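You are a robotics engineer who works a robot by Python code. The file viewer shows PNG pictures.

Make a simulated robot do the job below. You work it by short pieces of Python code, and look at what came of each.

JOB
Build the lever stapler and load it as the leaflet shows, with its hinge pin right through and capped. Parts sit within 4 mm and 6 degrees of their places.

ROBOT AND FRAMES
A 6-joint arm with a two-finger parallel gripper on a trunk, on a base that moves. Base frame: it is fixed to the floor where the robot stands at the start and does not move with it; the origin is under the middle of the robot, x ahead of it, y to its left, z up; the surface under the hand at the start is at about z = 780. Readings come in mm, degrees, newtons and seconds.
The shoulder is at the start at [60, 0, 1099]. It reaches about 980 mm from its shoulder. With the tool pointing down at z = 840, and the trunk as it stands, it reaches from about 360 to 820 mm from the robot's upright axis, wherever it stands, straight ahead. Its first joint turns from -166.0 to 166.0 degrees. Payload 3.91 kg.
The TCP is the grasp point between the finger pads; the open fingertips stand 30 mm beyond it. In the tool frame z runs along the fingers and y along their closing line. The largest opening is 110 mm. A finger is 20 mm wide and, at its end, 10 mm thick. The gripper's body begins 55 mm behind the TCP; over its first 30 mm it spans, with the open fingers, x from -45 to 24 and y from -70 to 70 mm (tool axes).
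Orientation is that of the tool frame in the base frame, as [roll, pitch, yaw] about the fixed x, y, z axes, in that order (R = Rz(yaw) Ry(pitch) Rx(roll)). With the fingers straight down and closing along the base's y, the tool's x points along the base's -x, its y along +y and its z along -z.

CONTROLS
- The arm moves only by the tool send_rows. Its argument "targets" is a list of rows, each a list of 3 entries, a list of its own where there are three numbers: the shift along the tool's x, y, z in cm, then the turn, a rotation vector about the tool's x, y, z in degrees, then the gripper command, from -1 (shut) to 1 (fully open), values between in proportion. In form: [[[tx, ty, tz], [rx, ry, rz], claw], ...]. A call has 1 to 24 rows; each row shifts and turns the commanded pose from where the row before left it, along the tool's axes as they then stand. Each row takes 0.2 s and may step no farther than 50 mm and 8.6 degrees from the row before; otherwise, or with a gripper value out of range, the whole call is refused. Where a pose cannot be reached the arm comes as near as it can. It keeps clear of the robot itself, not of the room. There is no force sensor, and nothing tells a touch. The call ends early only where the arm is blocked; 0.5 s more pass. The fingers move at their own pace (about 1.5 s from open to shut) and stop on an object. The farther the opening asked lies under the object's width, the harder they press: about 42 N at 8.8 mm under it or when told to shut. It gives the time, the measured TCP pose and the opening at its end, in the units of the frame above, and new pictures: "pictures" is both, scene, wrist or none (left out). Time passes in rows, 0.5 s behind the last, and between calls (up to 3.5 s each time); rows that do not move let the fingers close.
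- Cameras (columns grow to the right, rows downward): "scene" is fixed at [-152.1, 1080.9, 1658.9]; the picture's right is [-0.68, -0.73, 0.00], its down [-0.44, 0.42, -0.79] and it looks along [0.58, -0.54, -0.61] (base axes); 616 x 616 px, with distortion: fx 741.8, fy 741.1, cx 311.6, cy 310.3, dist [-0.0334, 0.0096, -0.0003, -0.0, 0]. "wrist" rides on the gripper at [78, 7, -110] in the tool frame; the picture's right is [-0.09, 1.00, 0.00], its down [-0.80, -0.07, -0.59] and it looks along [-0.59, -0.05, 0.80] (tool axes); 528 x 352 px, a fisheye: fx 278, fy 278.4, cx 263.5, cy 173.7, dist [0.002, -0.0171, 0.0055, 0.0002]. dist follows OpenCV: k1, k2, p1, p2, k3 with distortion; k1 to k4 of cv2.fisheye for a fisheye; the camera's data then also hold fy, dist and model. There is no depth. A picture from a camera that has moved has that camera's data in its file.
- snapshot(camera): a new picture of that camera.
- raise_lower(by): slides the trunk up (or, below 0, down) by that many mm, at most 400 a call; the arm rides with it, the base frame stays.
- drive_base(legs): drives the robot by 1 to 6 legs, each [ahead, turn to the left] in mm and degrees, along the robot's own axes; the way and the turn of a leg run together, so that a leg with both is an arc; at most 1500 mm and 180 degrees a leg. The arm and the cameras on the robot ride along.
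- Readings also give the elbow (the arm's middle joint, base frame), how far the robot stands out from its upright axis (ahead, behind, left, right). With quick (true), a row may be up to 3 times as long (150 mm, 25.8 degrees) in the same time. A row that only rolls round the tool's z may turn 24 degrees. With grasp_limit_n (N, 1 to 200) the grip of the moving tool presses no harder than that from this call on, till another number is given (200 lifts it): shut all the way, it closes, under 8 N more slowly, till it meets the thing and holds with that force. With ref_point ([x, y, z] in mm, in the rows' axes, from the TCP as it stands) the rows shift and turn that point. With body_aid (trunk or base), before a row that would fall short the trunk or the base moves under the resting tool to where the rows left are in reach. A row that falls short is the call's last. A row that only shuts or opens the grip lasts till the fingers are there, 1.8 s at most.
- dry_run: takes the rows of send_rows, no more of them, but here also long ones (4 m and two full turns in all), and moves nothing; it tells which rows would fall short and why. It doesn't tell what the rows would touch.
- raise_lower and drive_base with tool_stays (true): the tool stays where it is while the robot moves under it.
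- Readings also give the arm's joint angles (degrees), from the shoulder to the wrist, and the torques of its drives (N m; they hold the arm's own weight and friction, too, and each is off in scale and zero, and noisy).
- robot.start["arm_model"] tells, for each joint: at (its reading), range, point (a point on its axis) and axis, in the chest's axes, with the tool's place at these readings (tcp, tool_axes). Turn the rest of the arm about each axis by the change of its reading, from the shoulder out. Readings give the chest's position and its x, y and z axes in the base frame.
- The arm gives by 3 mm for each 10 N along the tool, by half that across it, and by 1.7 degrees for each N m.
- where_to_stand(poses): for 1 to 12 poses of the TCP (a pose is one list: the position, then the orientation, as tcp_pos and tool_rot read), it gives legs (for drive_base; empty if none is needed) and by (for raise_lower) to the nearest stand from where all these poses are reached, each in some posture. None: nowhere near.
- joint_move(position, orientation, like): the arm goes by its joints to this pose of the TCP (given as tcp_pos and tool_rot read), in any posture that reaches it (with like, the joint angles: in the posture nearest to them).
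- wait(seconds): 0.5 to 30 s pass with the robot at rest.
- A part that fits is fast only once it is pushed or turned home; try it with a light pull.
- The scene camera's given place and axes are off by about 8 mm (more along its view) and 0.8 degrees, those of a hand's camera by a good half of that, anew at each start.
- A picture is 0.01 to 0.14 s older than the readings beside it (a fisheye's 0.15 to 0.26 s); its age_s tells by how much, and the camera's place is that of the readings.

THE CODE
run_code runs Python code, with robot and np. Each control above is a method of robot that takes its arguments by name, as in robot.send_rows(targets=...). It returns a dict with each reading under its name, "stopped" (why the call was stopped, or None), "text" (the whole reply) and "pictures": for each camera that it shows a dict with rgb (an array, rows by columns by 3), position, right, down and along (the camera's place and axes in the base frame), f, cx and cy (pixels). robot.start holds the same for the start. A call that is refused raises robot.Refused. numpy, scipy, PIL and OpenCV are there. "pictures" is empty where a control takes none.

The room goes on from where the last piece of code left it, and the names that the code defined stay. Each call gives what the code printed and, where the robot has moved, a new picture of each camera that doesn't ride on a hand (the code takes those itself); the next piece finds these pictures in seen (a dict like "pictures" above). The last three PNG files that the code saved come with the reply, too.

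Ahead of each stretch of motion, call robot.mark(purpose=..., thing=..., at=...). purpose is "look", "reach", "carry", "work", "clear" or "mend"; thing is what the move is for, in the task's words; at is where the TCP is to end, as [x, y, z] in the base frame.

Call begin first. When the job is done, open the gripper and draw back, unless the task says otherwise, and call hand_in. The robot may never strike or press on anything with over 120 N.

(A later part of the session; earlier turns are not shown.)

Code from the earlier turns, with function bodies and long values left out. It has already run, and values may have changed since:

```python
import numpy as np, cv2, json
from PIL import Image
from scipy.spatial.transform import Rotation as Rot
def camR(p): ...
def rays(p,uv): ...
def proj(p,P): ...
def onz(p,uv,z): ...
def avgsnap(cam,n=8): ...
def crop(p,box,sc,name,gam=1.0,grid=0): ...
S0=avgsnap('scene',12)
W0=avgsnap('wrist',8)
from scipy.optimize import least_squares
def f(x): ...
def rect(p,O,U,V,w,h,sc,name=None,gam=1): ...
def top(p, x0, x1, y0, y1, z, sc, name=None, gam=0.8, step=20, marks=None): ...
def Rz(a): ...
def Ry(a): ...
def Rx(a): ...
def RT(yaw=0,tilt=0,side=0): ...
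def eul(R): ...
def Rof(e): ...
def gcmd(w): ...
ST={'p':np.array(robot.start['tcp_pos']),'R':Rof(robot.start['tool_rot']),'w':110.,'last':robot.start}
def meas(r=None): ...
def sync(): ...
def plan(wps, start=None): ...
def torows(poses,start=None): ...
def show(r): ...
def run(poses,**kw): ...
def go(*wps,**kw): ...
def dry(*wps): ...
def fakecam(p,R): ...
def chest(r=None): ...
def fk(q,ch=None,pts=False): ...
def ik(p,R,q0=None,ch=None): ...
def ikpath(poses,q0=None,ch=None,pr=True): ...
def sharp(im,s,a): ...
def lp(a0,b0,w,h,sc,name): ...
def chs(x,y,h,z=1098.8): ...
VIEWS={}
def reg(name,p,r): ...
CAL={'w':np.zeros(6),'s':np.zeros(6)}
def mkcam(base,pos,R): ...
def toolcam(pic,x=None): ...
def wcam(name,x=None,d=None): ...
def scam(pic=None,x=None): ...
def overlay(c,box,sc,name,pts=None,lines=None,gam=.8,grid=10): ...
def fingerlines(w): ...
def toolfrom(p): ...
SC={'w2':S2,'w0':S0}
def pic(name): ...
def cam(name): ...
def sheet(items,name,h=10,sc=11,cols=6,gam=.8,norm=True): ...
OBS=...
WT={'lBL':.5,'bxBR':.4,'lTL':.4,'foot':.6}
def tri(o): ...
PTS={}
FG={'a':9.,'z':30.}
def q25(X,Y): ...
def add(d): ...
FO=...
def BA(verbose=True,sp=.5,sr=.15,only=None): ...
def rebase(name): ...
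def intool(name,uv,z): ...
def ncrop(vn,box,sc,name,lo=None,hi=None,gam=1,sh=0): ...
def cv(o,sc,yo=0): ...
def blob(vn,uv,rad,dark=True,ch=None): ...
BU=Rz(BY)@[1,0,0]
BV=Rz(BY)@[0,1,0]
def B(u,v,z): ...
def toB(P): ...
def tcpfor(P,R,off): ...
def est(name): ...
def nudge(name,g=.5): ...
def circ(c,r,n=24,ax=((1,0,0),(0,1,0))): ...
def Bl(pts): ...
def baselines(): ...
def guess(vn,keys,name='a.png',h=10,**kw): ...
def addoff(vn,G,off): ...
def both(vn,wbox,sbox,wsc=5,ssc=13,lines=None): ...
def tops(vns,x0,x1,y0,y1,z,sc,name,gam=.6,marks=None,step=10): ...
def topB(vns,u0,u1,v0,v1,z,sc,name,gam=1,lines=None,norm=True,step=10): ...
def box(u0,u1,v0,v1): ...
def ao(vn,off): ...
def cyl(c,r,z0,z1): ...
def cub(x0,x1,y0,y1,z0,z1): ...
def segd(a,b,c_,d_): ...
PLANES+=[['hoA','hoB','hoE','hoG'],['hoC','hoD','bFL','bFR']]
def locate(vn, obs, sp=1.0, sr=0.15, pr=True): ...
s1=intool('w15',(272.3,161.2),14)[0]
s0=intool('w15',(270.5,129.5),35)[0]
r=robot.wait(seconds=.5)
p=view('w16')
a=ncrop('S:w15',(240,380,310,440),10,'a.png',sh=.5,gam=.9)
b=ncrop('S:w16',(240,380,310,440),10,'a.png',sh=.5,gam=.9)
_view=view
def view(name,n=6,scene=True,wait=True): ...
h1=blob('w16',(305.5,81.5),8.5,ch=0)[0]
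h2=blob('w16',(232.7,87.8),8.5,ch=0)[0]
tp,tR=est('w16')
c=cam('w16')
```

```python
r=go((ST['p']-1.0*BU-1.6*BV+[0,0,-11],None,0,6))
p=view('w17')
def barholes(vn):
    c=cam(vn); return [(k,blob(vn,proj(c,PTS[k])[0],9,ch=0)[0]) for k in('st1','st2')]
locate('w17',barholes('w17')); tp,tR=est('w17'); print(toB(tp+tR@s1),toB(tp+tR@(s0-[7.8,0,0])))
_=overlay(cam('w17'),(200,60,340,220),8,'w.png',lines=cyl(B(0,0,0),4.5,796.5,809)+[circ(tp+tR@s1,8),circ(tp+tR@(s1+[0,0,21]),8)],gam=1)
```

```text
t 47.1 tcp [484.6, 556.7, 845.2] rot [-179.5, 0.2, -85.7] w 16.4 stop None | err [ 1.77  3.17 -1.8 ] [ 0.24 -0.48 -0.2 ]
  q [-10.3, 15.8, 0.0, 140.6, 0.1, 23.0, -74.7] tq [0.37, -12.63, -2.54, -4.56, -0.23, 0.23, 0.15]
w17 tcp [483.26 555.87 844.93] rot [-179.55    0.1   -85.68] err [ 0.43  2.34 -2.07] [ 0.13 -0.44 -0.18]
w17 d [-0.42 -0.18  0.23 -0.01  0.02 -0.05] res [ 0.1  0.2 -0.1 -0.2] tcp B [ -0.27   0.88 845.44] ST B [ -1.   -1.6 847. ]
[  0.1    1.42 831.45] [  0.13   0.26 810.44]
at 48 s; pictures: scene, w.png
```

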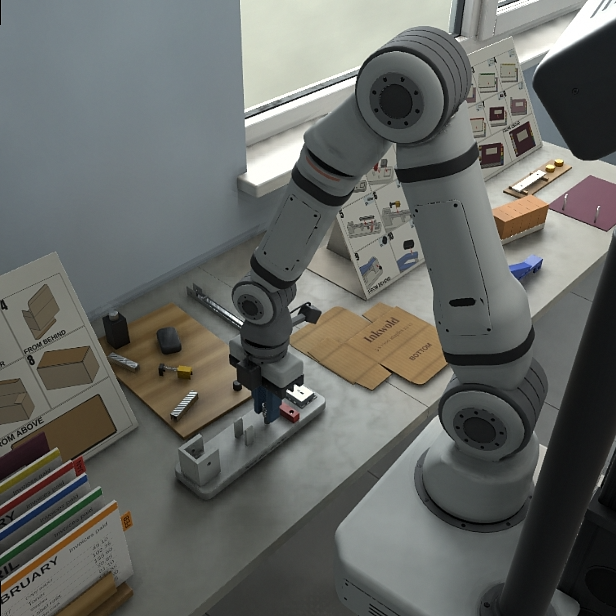

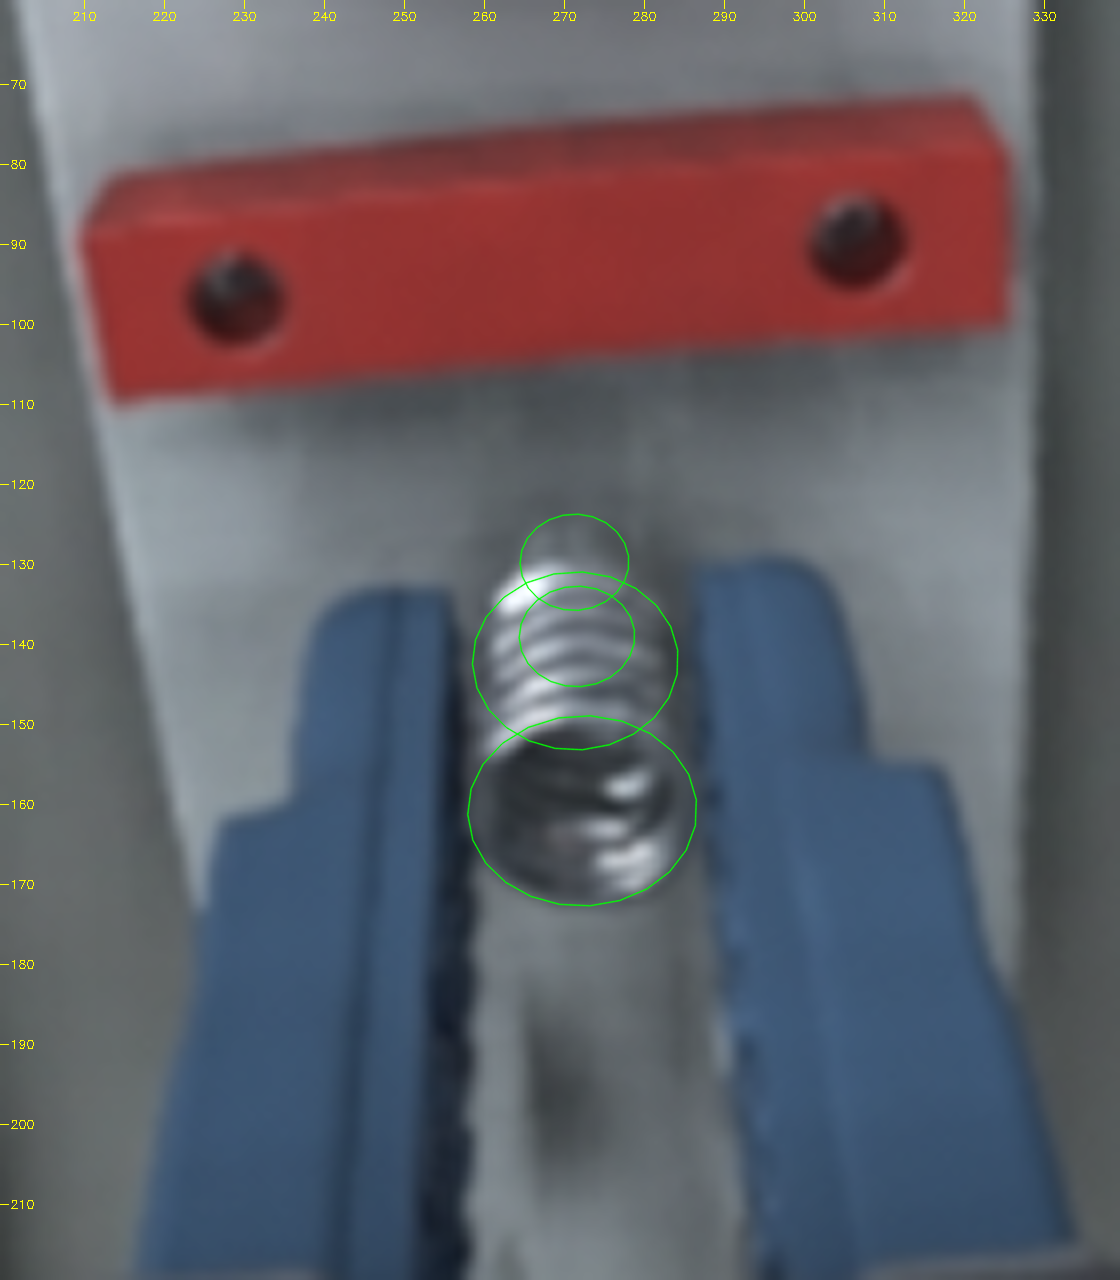

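```python
r=go((ST['p']-.3*BV+[0,0,-15.5],None,0,4))
p=view('w18'); locate('w18',barholes('w18')); tp,tR=est('w18'); print(toB(tp+tR@s1),toB(tp+tR@(s0-[7.8,0,0])))
_=overlay(cam('w18'),(200,70,340,220),7,'w.png',lines=cyl(B(0,0,0),4.5,796.5,809)+[circ(tp+tR@s1,8)],gam=.8)
ncrop('S:w18',(240,385,300,440),14,'a.png',sh=.5,gam=.9);
```

```text
t 48.7 tcp [482.4, 556.4, 831.4] rot [-179.5, 0.3, -85.7] w 16.4 stop None | err [-0.45  3.17 -0.1 ] [ 0.34 -0.48 -0.2 ]
  q [-10.2, 18.1, 0.0, 141.0, 0.6, 20.4, -75.2] tq [2.15, -11.31, -2.39, -3.53, -0.54, 0.42, 0.13]
w18 tcp [483.84 556.91 830.68] rot [-179.6     0.28  -85.82] err [ 0.99  3.68 -0.82] [ 0.31 -0.38 -0.32]
w18 d [-0.02 -0.42  0.18 -0.01  0.01 -0.02] res [ 0.1  0.1 -0.1 -0.1] tcp B [ -0.51   1.07 831.21] ST B [ -1.   -1.9 831.5]
[ -0.15   1.66 817.22] [ -0.12   0.54 796.21]
at 49 s; pictures: scene, w.png, a.png
```

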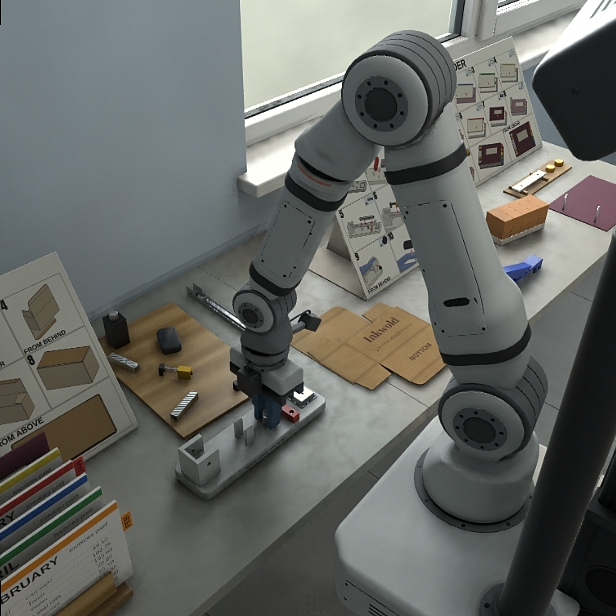

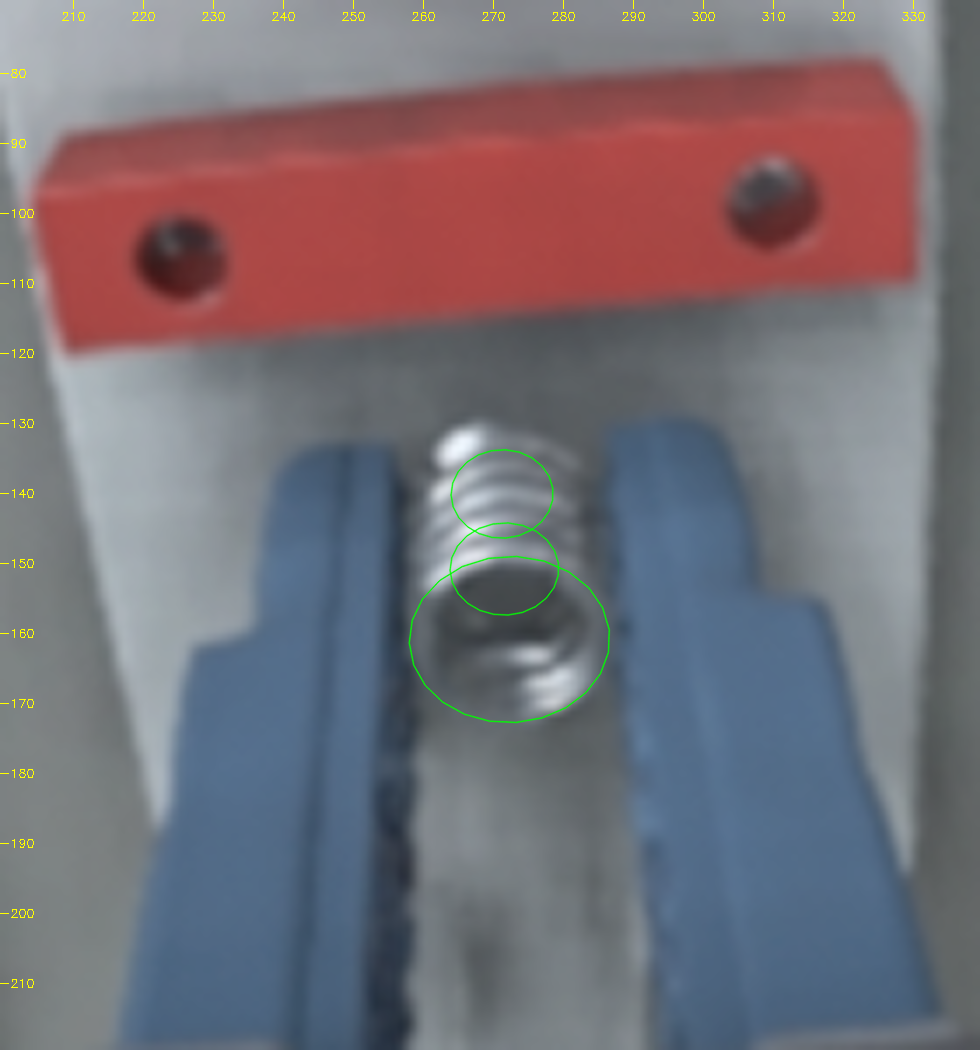

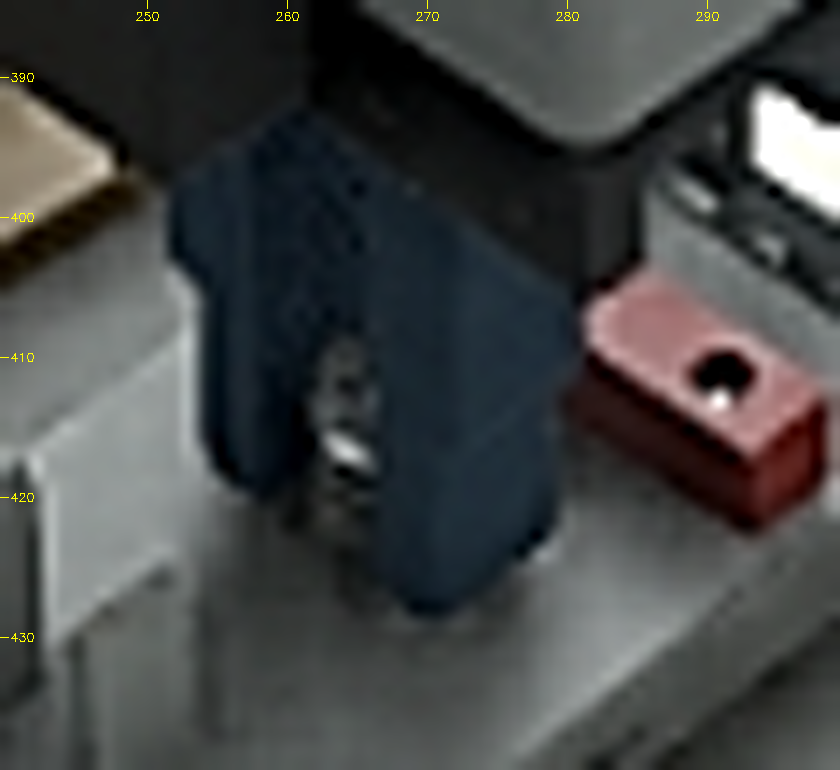

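```python
def side(vn,O,U,w,h,sc):
    return rect(cam(vn),O,U,(0,0,-1),w,h,sc)
ims=[np.rot90(top(cam(v),615,875,400,455,792,5.5,None,.7,10),1) for v in('w2','w3','w10','S')]
Image.fromarray(np.vstack(ims)).save('a.png')
a=ncrop('S',(180,275,235,320),14,'b.png',gam=.7,sh=.3); b=ncrop('S',(228,310,283,355),14,'b.png',gam=.7,sh=.3)
Image.fromarray(np.hstack([a,b])).save('b.png')
a=ncrop('g1',(115,180,180,235),11,'w.png',gam=.8,sh=.3); b=ncrop('w11',(15,55,80,110),11,'w.png',gam=.8,sh=.3)
Image.fromarray(np.hstack([a,b])).save('w.png')
```

```text
at 49 s; pictures: a.png, b.png, w.png
```

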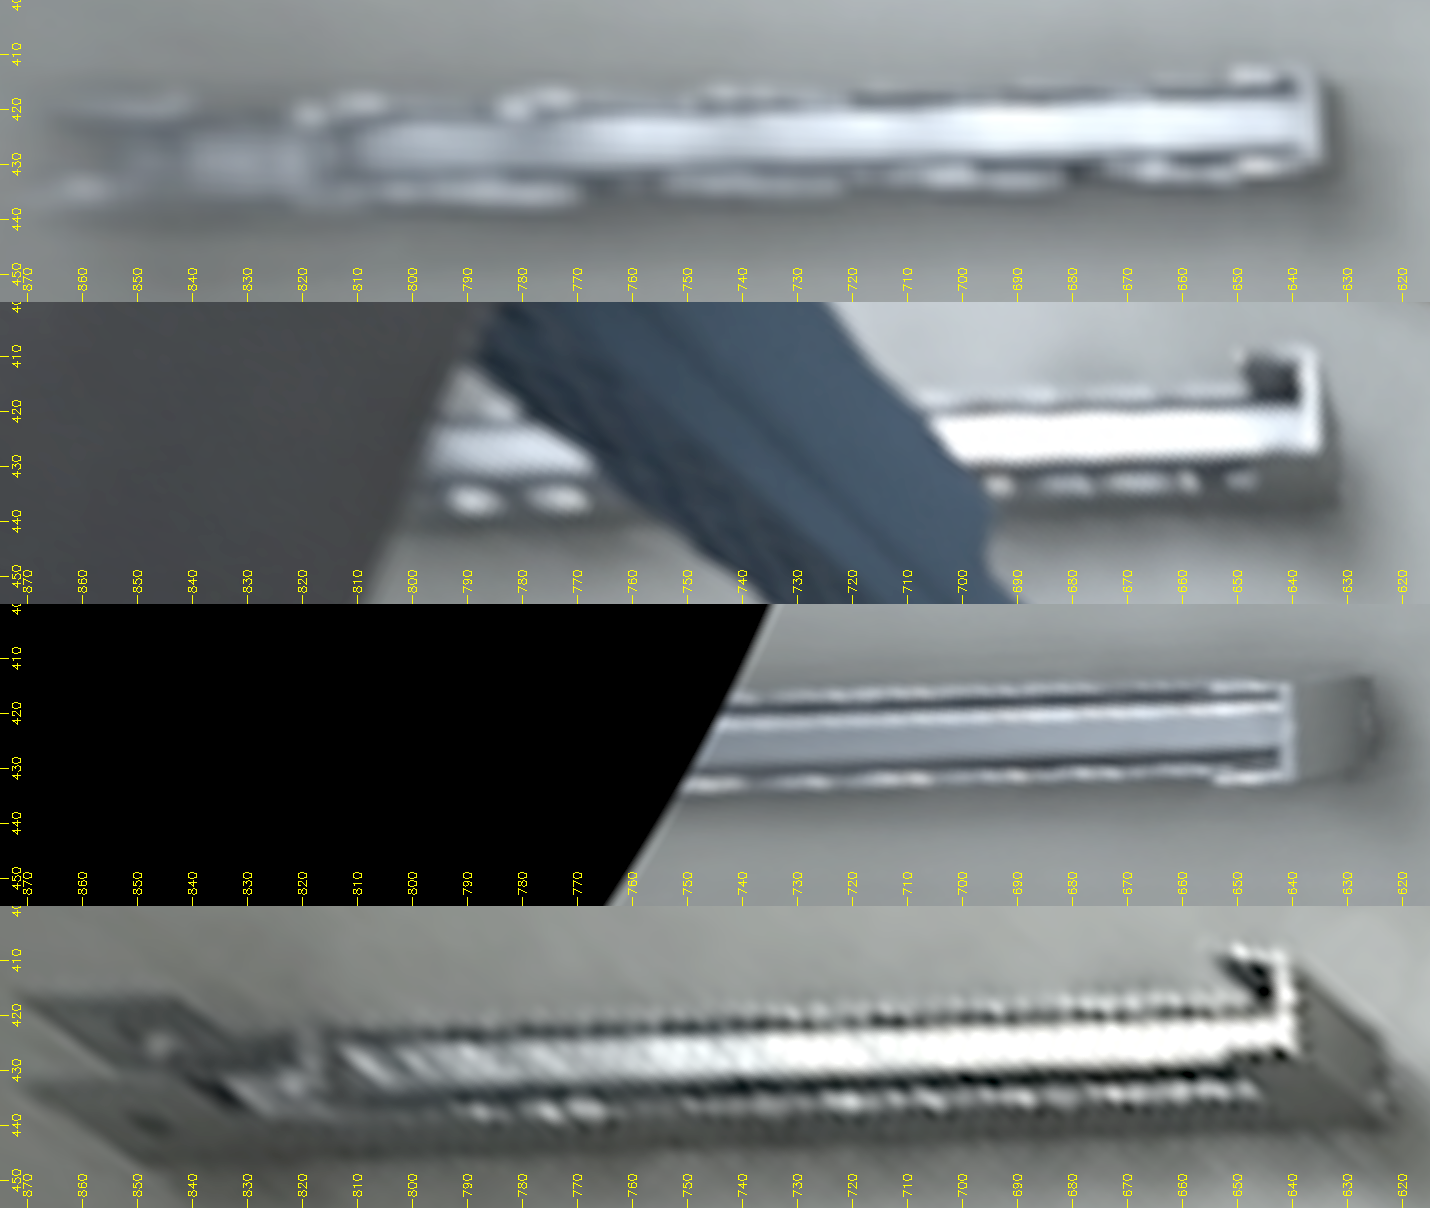

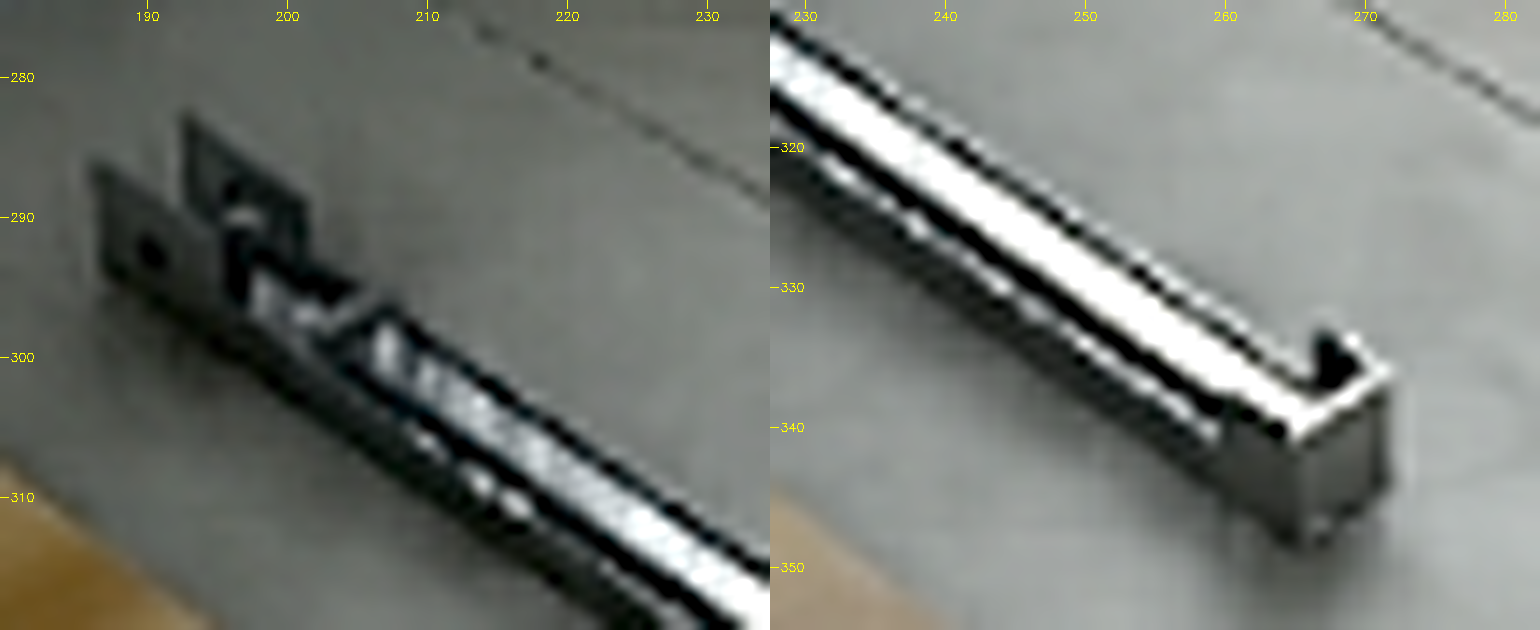

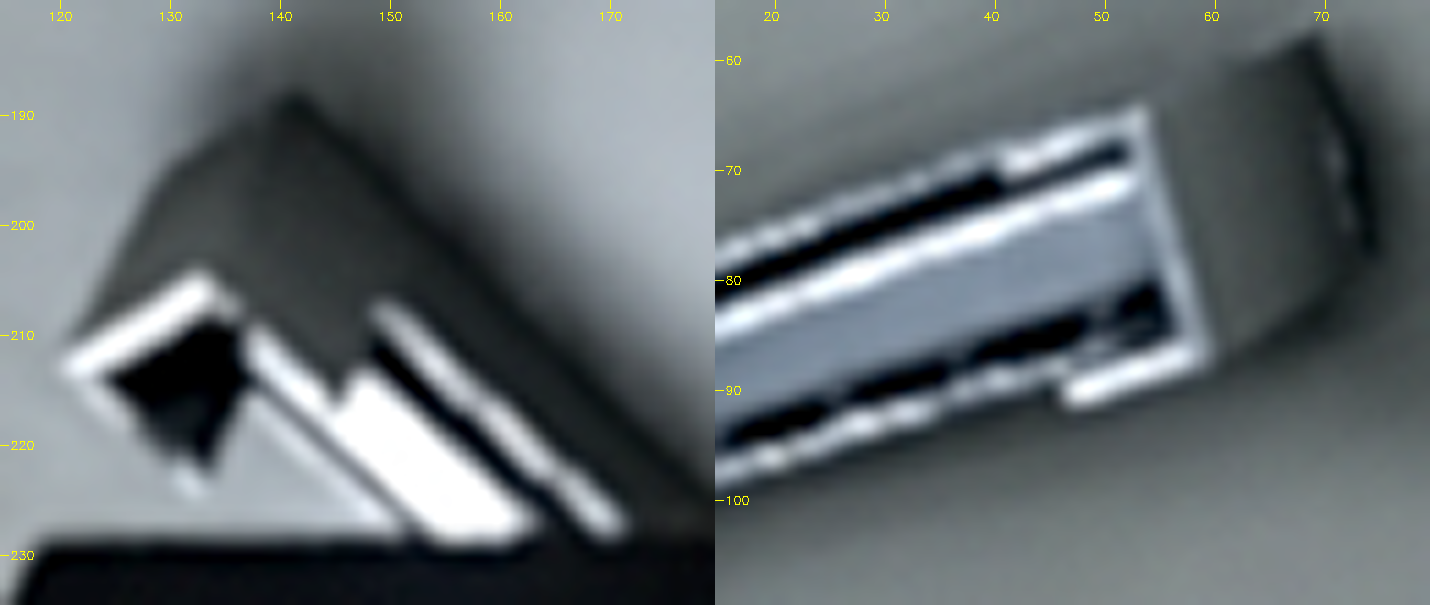

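```python
def setest(name):
    # re-anchor the commanded chain on a settled free-air view
    p,R=est(name); dR=R@ST['R'].T; return p-ST['p'],dR
# chain offset from the last free view w17
p17,R17=est('w17'); off=p17-B(-1,-1.6,847); ST['p']=ST['p']+off*np.array([.5,1,1]); ST['R']=Rot.from_rotvec(np.radians([.15,-.4,-.2])).as_matrix()@ST['R']
p0=ST['p'].copy(); Rk=ST['R'].copy()
robot.mark(purpose='work',thing='spring',at=(p0+[0,0,-1.5]).tolist())
r=go((p0+[0,0,-1.5],None,0,3))
robot.mark(purpose='clear',thing='spring',at=(p0+[0,0,45]).tolist())
r=go((p0+[0,0,.7],None,0,3),(None,None,30),(p0+[0,0,45],None,30,23))
robot.mark(purpose='reach',thing='magazine',at=[728,426,812])
r=go(((530,530,900),RT(78),40,45),((728,426,900),RT(1.6),40,40))
p=view('w19'); crop(p,(0,0,528,352),2.5,'w.png',.8,20)
ncrop('w19',(240,0,310,230),6,'a.png',sh=.5,gam=.9);
```

```text
t 49.6 tcp [482.4, 556.4, 831.3] rot [-179.5, 0.3, -85.7] w 16.4 stop None | err [-0.72  0.65  2.86] [ 0.19 -0.08 -0.  ]
  q [-10.2, 18.2, 0.0, 140.9, 0.5, 20.4, -75.1] tq [1.35, -9.76, -2.31, -3.88, -0.4, 0.01, 0.13]
t 51.1 tcp [482.9, 555.4, 875.6] rot [-179.6, 0.2, -85.7] w 30.2 stop None | err [-0.22 -0.35  0.66] [ 0.08  0.02 -0.  ]
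  q [-10.1, 11.1, 0.0, 139.8, 0.2, 28.6, -75.0] tq [0.82, -10.88, -2.31, -5.72, -0.09, 0.22, 0.09]
t 53.9 tcp [728.5, 426.1, 900.6] rot [180.0, -0.2, -178.4] w 40.3 stop None | err [0.5 0.1 0.6] [-0.01  0.2   0.  ]
  q [11.4, 33.0, 0.0, 97.1, 0.0, 50.2, -3.6] tq [0.39, -21.23, -2.29, -7.55, -0.21, 0.2, 0.06]
w19 tcp [728.65 426.76 899.86] rot [-179.97   -0.28 -178.22] err [ 0.65  0.76 -0.14] [-0.03  0.28  0.18]
at 54 s; pictures: scene, w.png, a.png
```

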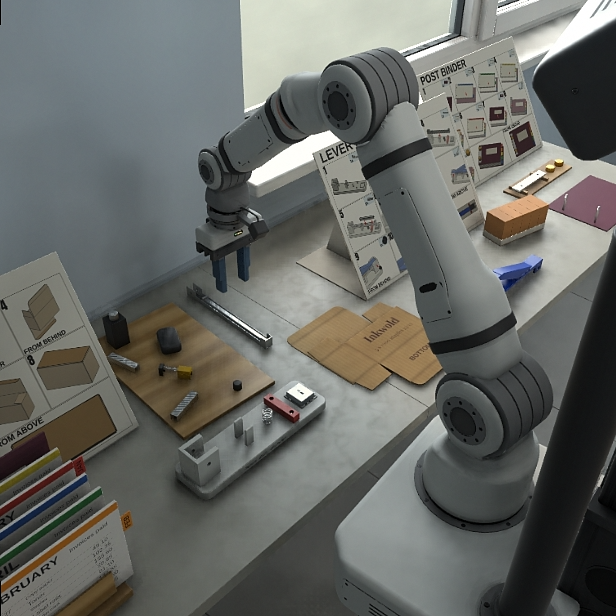

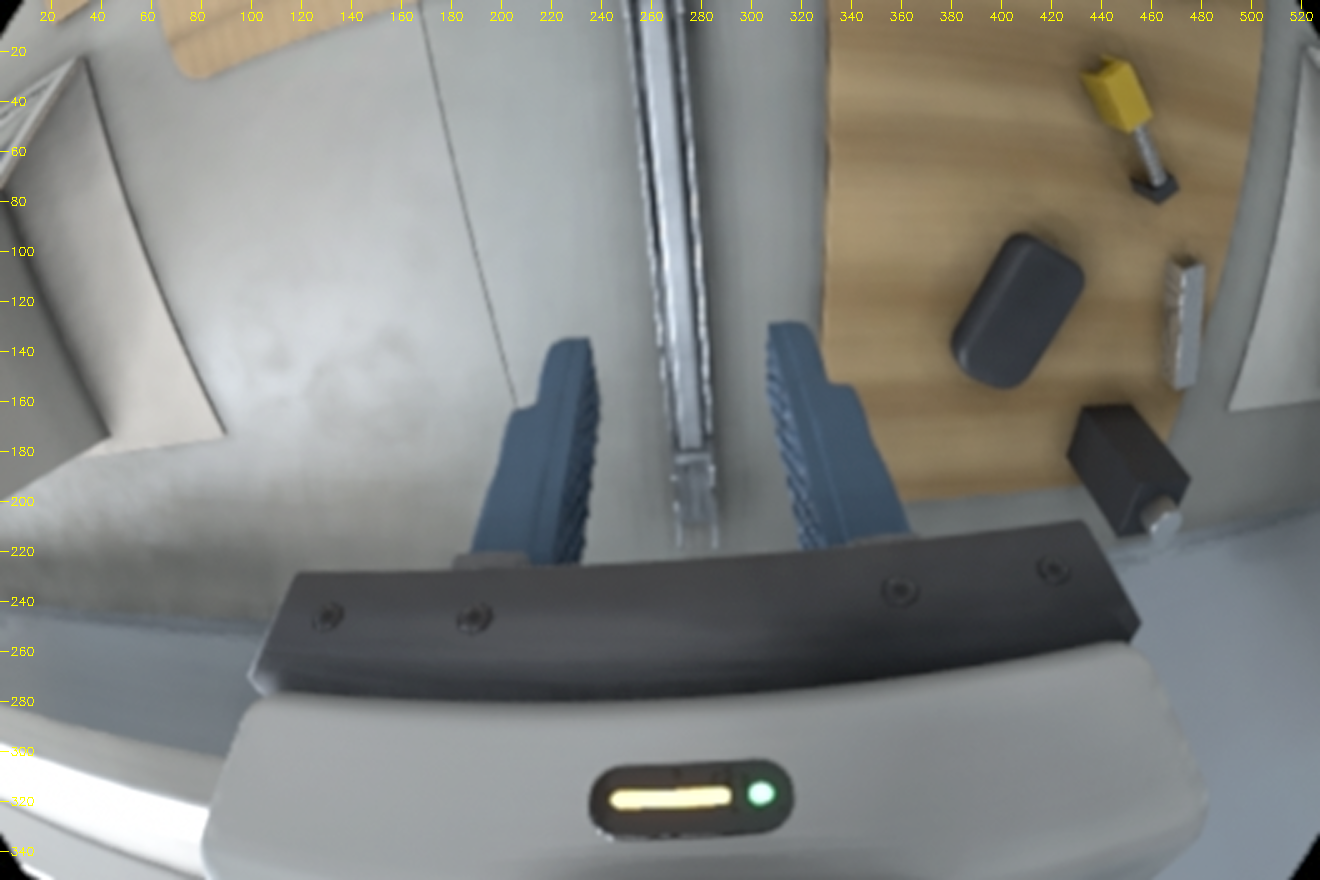

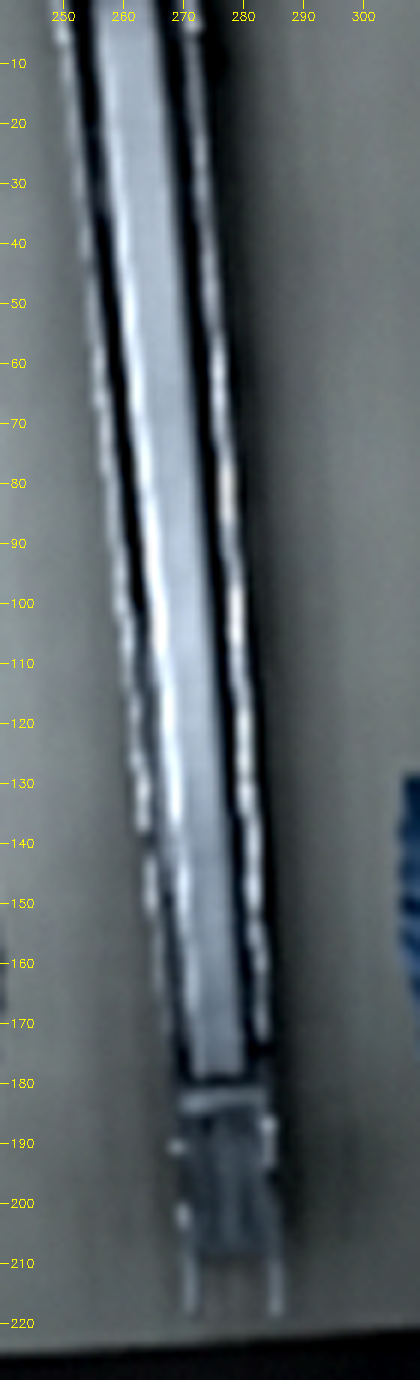

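```python
OBS['st1']['w16']=(305.5,81.5); OBS['st2']['w16']=(232.7,87.8)
for vn in('w17','w18'):
    for k,uv in barholes(vn): OBS[k][vn]=tuple(uv)
G=guess('w19',['pinh','s2c','s2d','bFR','foot','bxf','lBL','py','hoD','hoC','hoE','hoB'],'a.png')
ncrop('w19',(258,170,300,226),16,'b.png',sh=.6,gam=.9);
```

```text
at 54 s; pictures: a.png, b.png
```

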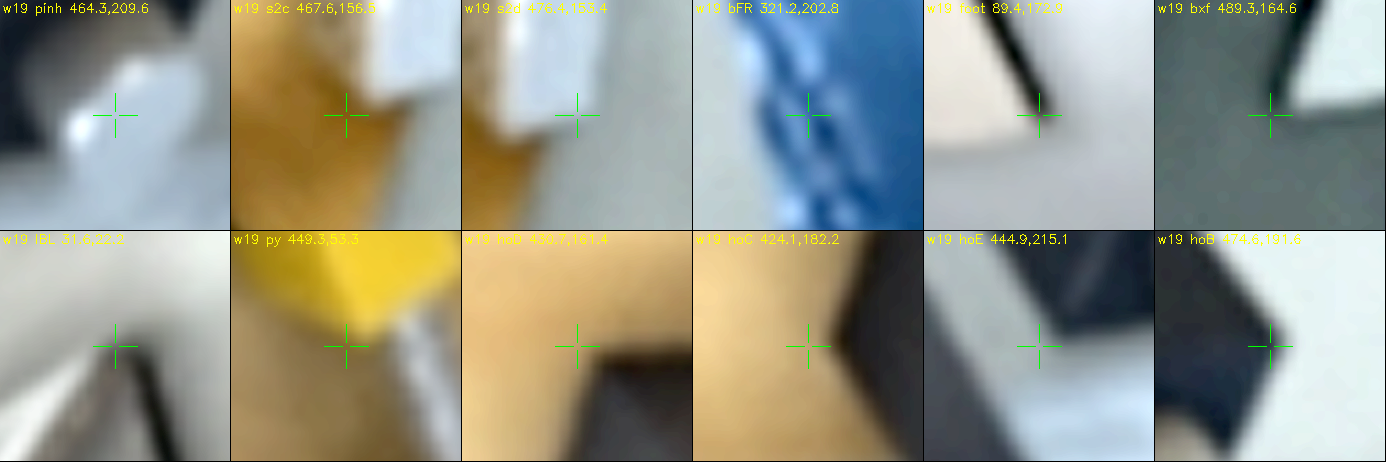

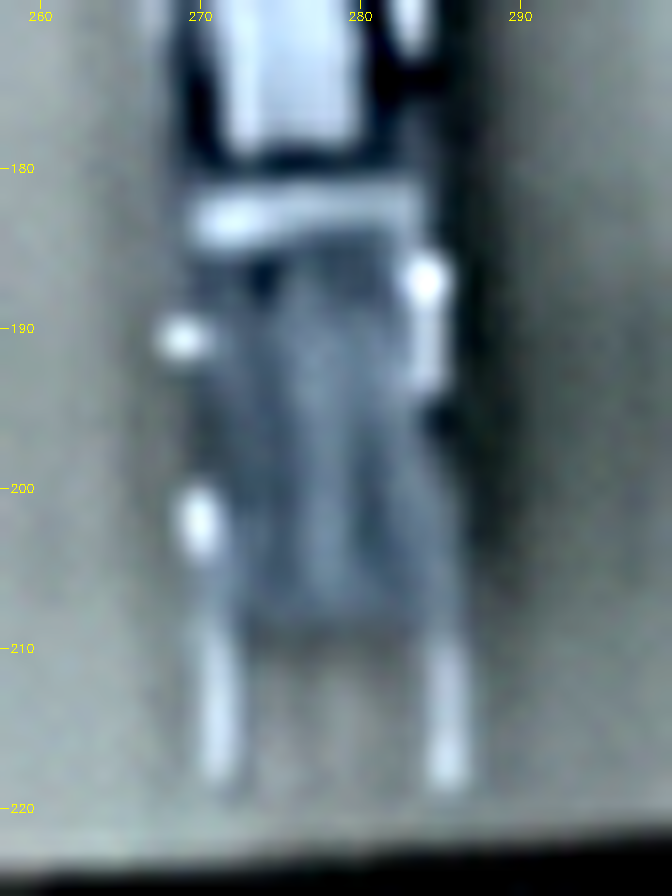

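```python
addoff('w19',G,{'pinh':(2,0),'s2c':(1.9,-.9),'s2d':(1.4,.3),'foot':(1.0,1.6),'bxf':(1.5,-.1),'lBL':(.4,-.5),'py':(1.6,-.3),'hoD':(1.7,.6),'hoC':(2.2,-.3),'hoE':(1.9,-.4),'hoB':(2,-.3)})
add({'mEh':{'w19':(285.5,219.0),'S':(186.2,285.8)},'mEl':{'w19':(271.3,218.9),'S':(192.8,282.5)},'mSt':{'w19':(276.6,182.8),'S':(204.8,296.8)},
'mNh':{'S':(265.1,340.9),'g1':(132.8,203.8),'w11':(59.5,87.3)},'mNl':{'S':(271.9,335.9),'g1':(119.7,212.3),'w11':(54,63.7)},'mBh':{'S':(265.5,348.5),'g1':(141.3,188),'w11':(74,78)}})
PLANES+=[['mEh','mEl'],['mNh','mNl']]
SIG={k:2.0 for k in('w3','w4','w5','w7','w9','w10','w11','w13','w14','w15','w6')}
import inspect
src=inspect.getsource(BA) if False else None
def BA(verbose=True,sp=.7,sr=.13,only=None,nfev=12):
    from scipy.sparse import lil_matrix
    names=[k for k,o in OBS.items() if len(o)>1]
    vs=sorted({v for k in names for v in OBS[k] if not v.startswith('S')}|{f[0].replace('S:','') for f in FO})
    N0=15; SPv=np.array([SIG.get(v,sp) for v in vs])[:,None]; SRv=sr*np.sqrt(SPv/sp)
    x0=np.r_[CAL['w'],CAL['s'],FG['a'],FG['z'],FG['b'],np.concatenate([VIEWS[v].get('d',np.zeros(6)) for v in vs]),np.concatenate([PTS[k] if k in PTS else tri(OBS[k]) for k in names])]
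    byv={}
    for i,k in enumerate(names):
        for v,uv in OBS[k].items(): byv.setdefault('S' if v.startswith('S') else v,[]).append((i,uv,WT.get(k,1)))
    pls=[[names.index(k) for k in pl if k in names] for pl in PLANES]
    def f(x,det=False):
        D=x[N0:N0+6*len(vs)].reshape(-1,6); P=x[N0+6*len(vs):].reshape(-1,3); R=[]; info=[]
        sc=scam(None,x[6:12])
        for v,L in byv.items():
            c=sc if v=='S' else wcam(v,x[:6],D[vs.index(v)])
            e=proj(c,P[[l[0] for l in L]])-np.array([l[1] for l in L]); R.append((e*np.array([l[2] for l in L])[:,None]).ravel()/.35)
            if det: info+=[(v,names[l[0]],ee) for l,ee in zip(L,e)]
        tc=toolcam(W0,x[:6])
        for v,s,nr,uv,wt in FO:
            vv=VIEWS[v.replace('S:','')]; q=np.array([nr*x[12],s*(vv['w']/2+x[14]),x[13]])
            if v.startswith('S'):
                d=D[vs.index(v[2:])]; e=proj(sc,vv['tp']+d[:3]+Rot.from_rotvec(np.radians(d[3:])).as_matrix()@vv['tR']@q)[0]-uv
            else: e=proj(tc,q)[0]-uv
            R.append(e*wt/.4)
            if det: info.append((v,f'f{s}{nr}',e))
        for pl in pls:
            if len(pl)>1: z=P[pl,2]; R.append((z-z.mean())/.2)
        R+=[x[:3]/4,x[3:6]/.6,x[6:9]/10,x[9:12]/.8,[(x[12]-9.5)/1,(x[13]-30)/.5,x[14]/1],(D[:,:3]/SPv).ravel(),(D[:,3:]/SRv).ravel()]
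        return info if det else np.concatenate(R)
    r=least_squares(f,x0,loss='soft_l1',f_scale=2,max_nfev=nfev); x=r.x
    CAL['w']=x[:6]; CAL['s']=x[6:12]; FG['a'],FG['z'],FG['b']=[float(t) for t in x[12:15]]
    for i,v in enumerate(vs): VIEWS[v]['d']=x[N0+6*i:N0+6+6*i]
    for i,k in enumerate(names): PTS[k]=x[N0+6*len(vs)+3*i:][:3]
    sd=np.sqrt(np.diag(np.linalg.inv(r.jac.T@r.jac)))
    print('cost',round(r.cost,1),'n',len(r.fun),'w',CAL['w'],'sd',sd[:6],'\ns',CAL['s'],'sd',sd[6:12],{k:round(v,2) for k,v in FG.items()})
    if verbose: print({v:VIEWS[v]['d'].round(1).tolist() for v in vs})
    for i,k in enumerate(names):
        if only is None or k in only: print(k,PTS[k],sd[N0+6*len(vs)+3*i:][:3],'B',toB(PTS[k])[:2])
    print([(a,b,e.round(1).tolist()) for a,b,e in f(x,True) if np.abs(e).max()>.8])
BA(only=['mEh','mEl','mSt','mNh','mNl','mBh','sp1','st1','st2','hoN','hoF','hFRi','hNFi','hFFi','poN','poF','bNR','pinh'])
```

```text
cost 121.0 n 653 w [ 7.65 -4.15 -4.37  0.22 -0.26  0.23] sd [0.42 0.36 0.73 0.1  0.12 0.1 ] 
s [ 6.31 -5.91 -8.32 -0.33  0.75 -0.79] sd [2.51 3.4  3.17 0.12 0.15 0.11] {'a': 9.46, 'z': 30.04, 'b': 0.86}
{'g1': [0.1, -0.6, -0.8, -0.1, -0.0, 0.1], 'w10': [0.2, 0.0, 0.3, 0.0, -0.0, 0.1], 'w11': [0.0, 0.9, -0.4, 0.0, 0.1, 0.1], 'w12': [0.0, 0.7, 0.3, 0.0, -0.0, 0.0], 'w13': [-0.4, 0.1, -1.3, -0.0, 0.0, -0.0], 'w14': [-1.5, -1.8, -2.0, 0.0, 0.2, 0.0], 'w16': [-0.4, 0.4, 0.3, 0.0, 0.0, 0.0], 'w17': [0.0, -0.2, -0.1, -0.0, 0.0, -0.0], 'w18': [0.5, -0.4, -0.1, -0.0, -0.0, 0.0], 'w19': [0.1, -0.9, -0.5, -0.1, 0.1, -0.1], 'w2': [-0.6, 0.9, 0.8, -0.0, 0.0, 0.0], 'w3': [0.4, 0.9, 0.1, 0.1, 0.3, 0.0], 'w4': [0.8, 1.2, 1.2, -0.4, 0.0, 0.3], 'w5': [1.1, 0.5, 1.0, 0.1, -0.3, -0.4], 'w6': [0.4, -0.6, 1.2, -0.0, 0.0, 0.1], 'w7': [1.3, 0.9, 0.7, -0.1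, 0.1, 0.0], 'w9': [-0.4, -0.4, 0.2, 0.0, 0.2, 0.1]}
bNR [554.64 477.65 786.43] [0.34 0.38 0.93] B [ 64.64 -82.88]
pinh [818.18 619.45 852.58] [0.85 0.74 0.95] B [338.49  37.81]
sp1 [484.22 555.19 809.5 ] [0.59 0.51 1.26] B [ 0.52 -0.05]
hFFi [487.88 674.38 847.28] [0.62 0.73 0.96] B [ 13.52 118.48]
hNFi [461.13 672.23 847.31] [0.61 0.76 0.96] B [-13.32 118.44]
hFRi [485.44 708.22 847.1 ] [0.7  0.87 0.97] B [ 13.74 152.41]
hoN [451.31 690.84 832.15] [0.64 0.83 1.01] B [-21.65 137.76]
hoF [485.88 693.47 832.29] [0.67 0.79 1.01] B [ 13.03 137.67]
poN [467.67 604.6  831.23] [0.55 0.62 1.03] B [-12.11  50.51]
poF [492.32 606.83 831.31] [0.57 0.6  1.03] B [12.64 50.79]
st1 [464.54 522.11 811.62] [0.43 0.61 1.23] B [-21.7  -31.49]
st2 [508.31 526.02 810.8 ] [0.32 0.49 0.98] B [ 22.24 -31.02]
mEh [865.26 436.15 797.26] [1.57 0.81 1.54] B [ 371.05 -148.62]
mEl [864.42 420.42 797.27] [1.58 0.83 1.55] B [ 368.97 -164.24]
mSt [816.81 427.85 793.22] [1.44 0.74 1.73] B [ 322.09 -153.09]
mNh [633.43 431.47 799.34] [0.56 0.57 1.02] B [ 139.56 -135.1 ]
mNl [634.02 414.21 799.3 ] [0.57 0.62 1.02] B [ 138.8  -152.35]
mBh [633.7  431.28 780.8 ] [0.56 0.57 1.08] B [ 139.81 -135.3 ]
[('w2', 's1b', [0.8, -0.8]), ('w2', 'an1', [-0.8, -0.7]), ('S', 'hFRi', [0.9, -0.2]), ('S', 'an2', [1.0, -0.1]), ('S', 'spr', [-0.3, 0.9]), ('w5', 's1a', [-0.1, 0.9]), ('w3', 'f-1-1', [0.4, -1.1]), ('w3', 'f1-1', [1.2, 0.7]), ('S:w4', 'f-11', [0.3, -1.0])]
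at 54 s; pictures: none, as the robot has not moved
```

```python
def onplane(c,uv,P0,n):
    d=rays(c,uv); n=np.array(n,float); t=((np.array(P0)-c['position'])@n)/(d@n); return c['position']+d*t[:,None]
MY=1.35; MU=Rz(MY)@[1,0,0]; MV=Rz(MY)@[0,1,0]; MO=np.array([633.7,422.85,0])
def toM(P): P=np.asarray(P)-MO; return np.stack([P@MU,P@MV,P[...,2]],-1)
def M(a,b,z): return MO+MU*a+MV*b+np.array([0,0,z])
print(toM(onplane(scam(),[(190.3,292.5),(185.9,285.9),(187,294),(195.3,292),(265.1,340.9),(265.5,348.5),(259.6,337.5),(259.6,341)],M(0,8.7,0),MV)))
print(toB(onplane(cam('w6'),[(466,109.5),(461,134)],B(0,118.5,0),BV)),toB(onplane(cam('w5'),[(413.2,68.5),(411.8,88.5)],B(0,118.5,0),BV)))
def sideview(vn,O,U,w,z0,z1,sc,a0=0,gam=.7):
    im=rect(cam(vn),np.array(O)*[1,1,0]+np.array(U)*a0+[0,0,z1],U,(0,0,-1),w,z1-z0,sc).astype(float)
    lo,hi=np.percentile(im,1),np.percentile(im,99); im=(np.clip((im-lo)/(hi-lo),0,1)**gam*255).astype(np.uint8).copy()
    for a in range(int(np.ceil(a0/10))*10,int(a0+w),10):
        X=int((a-a0)*sc); cv2.line(im,(X,0),(X,8),(255,255,0),1); cv2.putText(im,str(a),(X-10,20),0,.4,(255,255,0),1)
    for z in range(int(np.ceil(z0/5))*5,int(z1),5):
        Y=int((z1-z)*sc); cv2.line(im,(0,Y),(8,Y),(255,255,0),1); cv2.putText(im,str(z),(10,Y+4),0,.4,(255,255,0),1)
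    return im
SS=dict(S0); SS['rgb']=np.mean([S0['rgb'].astype(float)]+[SC[k]['rgb'] for k in('w6','w7','w8','w10','w11','w12','w13','w15','w16','w17')],0).round().astype(np.uint8); SC['avg']=SS
Image.fromarray(np.vstack([sideview('S:avg',M(0,8.7,0),MU,90,770,815,15,160),sideview('S:avg',M(0,-7.3,0),MU,90,770,815,15,160)])).save('a.png')
im=np.rot90(top(cam('w19'),630,880,405,450,790,6,None,.7,10),1); Image.fromarray(im).save('b.png')
```

```text
[[218.55   8.7  788.24]
 [231.4    8.7  797.36]
 [230.51   8.7  778.14]
 [201.38   8.7  798.67]
 [ -0.17   8.7  798.88]
 [ -0.73   8.7  781.41]
 [ 14.59   8.7  797.79]
 [ 14.9    8.7  789.41]]
[[-11.52 118.5  826.97]
 [  9.36 118.5  828.24]] [[-11.83 118.5  830.63]
 [  9.93 118.5  832.51]]
at 54 s; pictures: a.png, b.png
```

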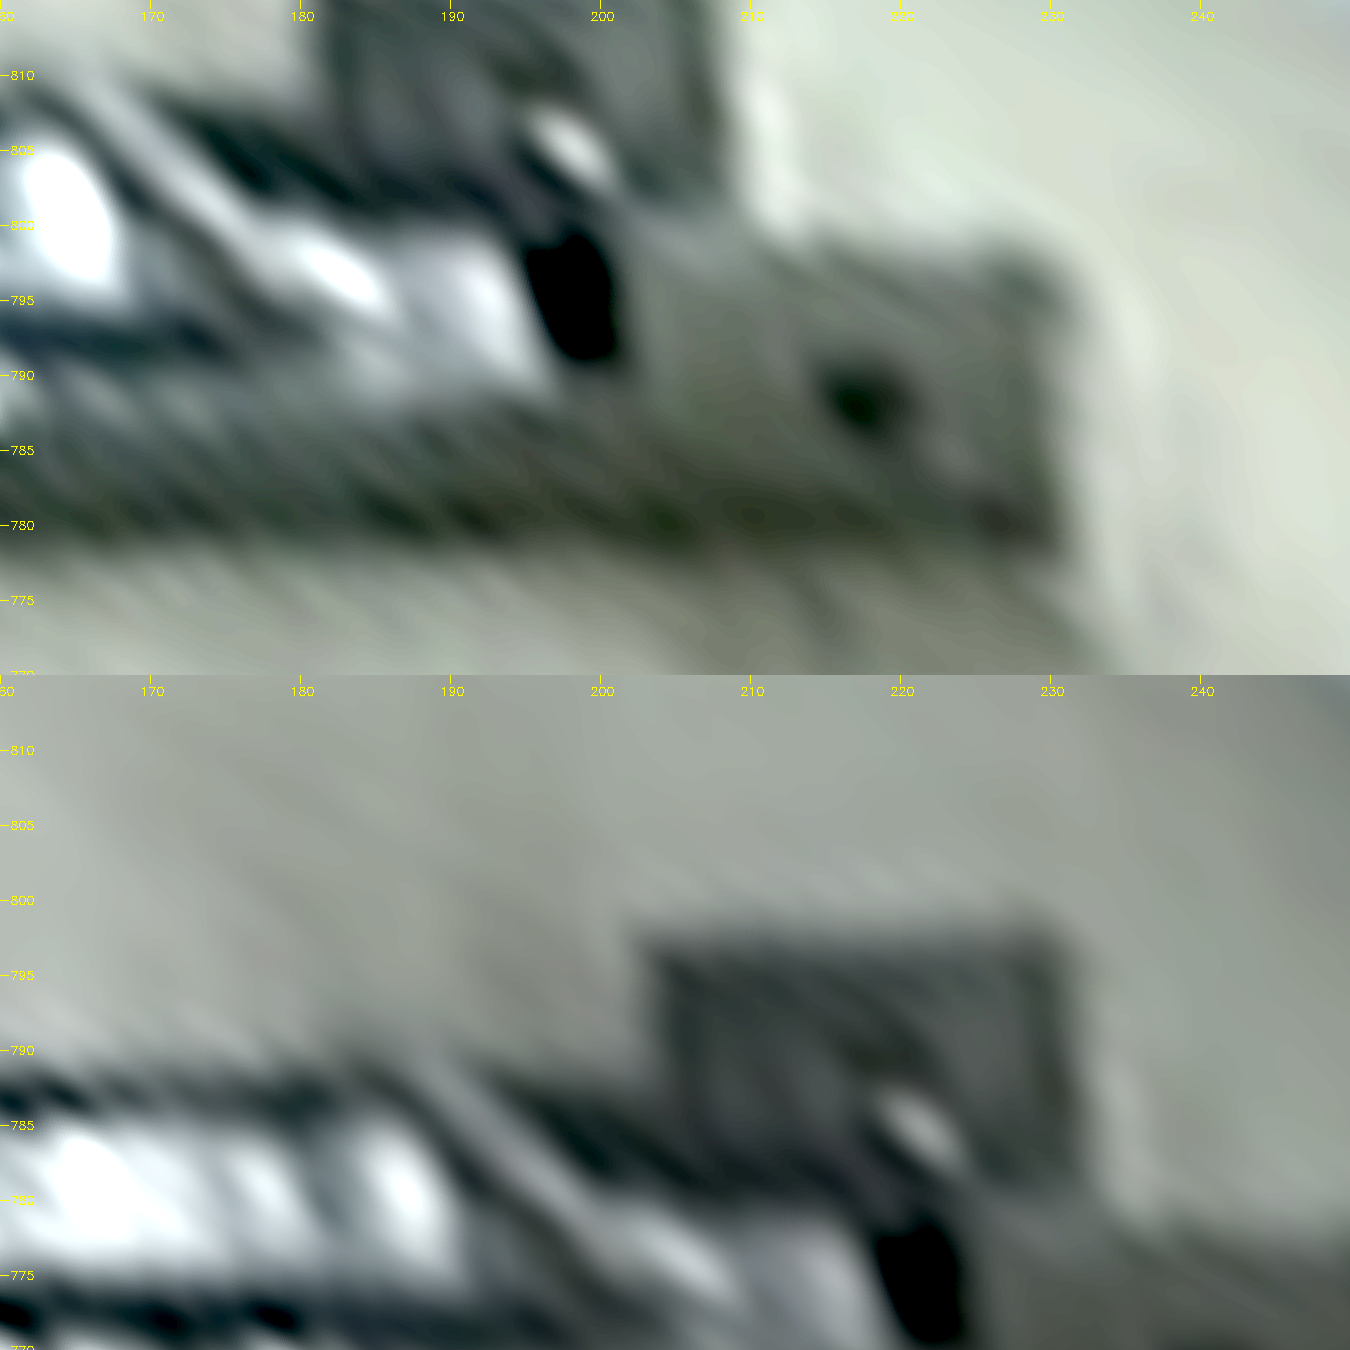

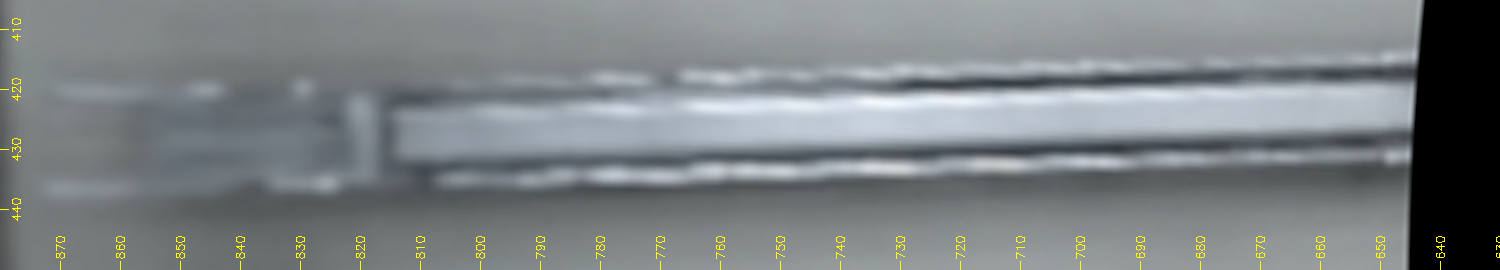

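```python
print(toB(tri({'w6':(461,134),'w5':(411.8,88.5)})),toB(onplane(cam('w6'),(461,134),B(13.5,0,0),BU)),toB(onplane(cam('w5'),(411.8,88.5),B(13.5,0,0),BU)))
a=sideview('S:w19',B(0,0,0),-BV,200,790,855,7,-165); b=sideview('w6',B(13.5,0,0),-BV,200,790,855,7,-165,1);  c_=sideview('w7',B(13.5,0,0),-BV,200,790,855,7,-165,1)
Image.fromarray(np.vstack([a,b,c_])).save('a.png')
_=overlay(cam('S:w19'),(245,395,300,440),18,'b.png',lines=cyl(B(.3,.3,0),8,796.8,818),gam=1)
```

```text
[ 14.34 125.82 820.03] [[ 13.5  124.97 821.12]] [[ 13.5  124.07 822.85]]
at 54 s; pictures: a.png, b.png
```

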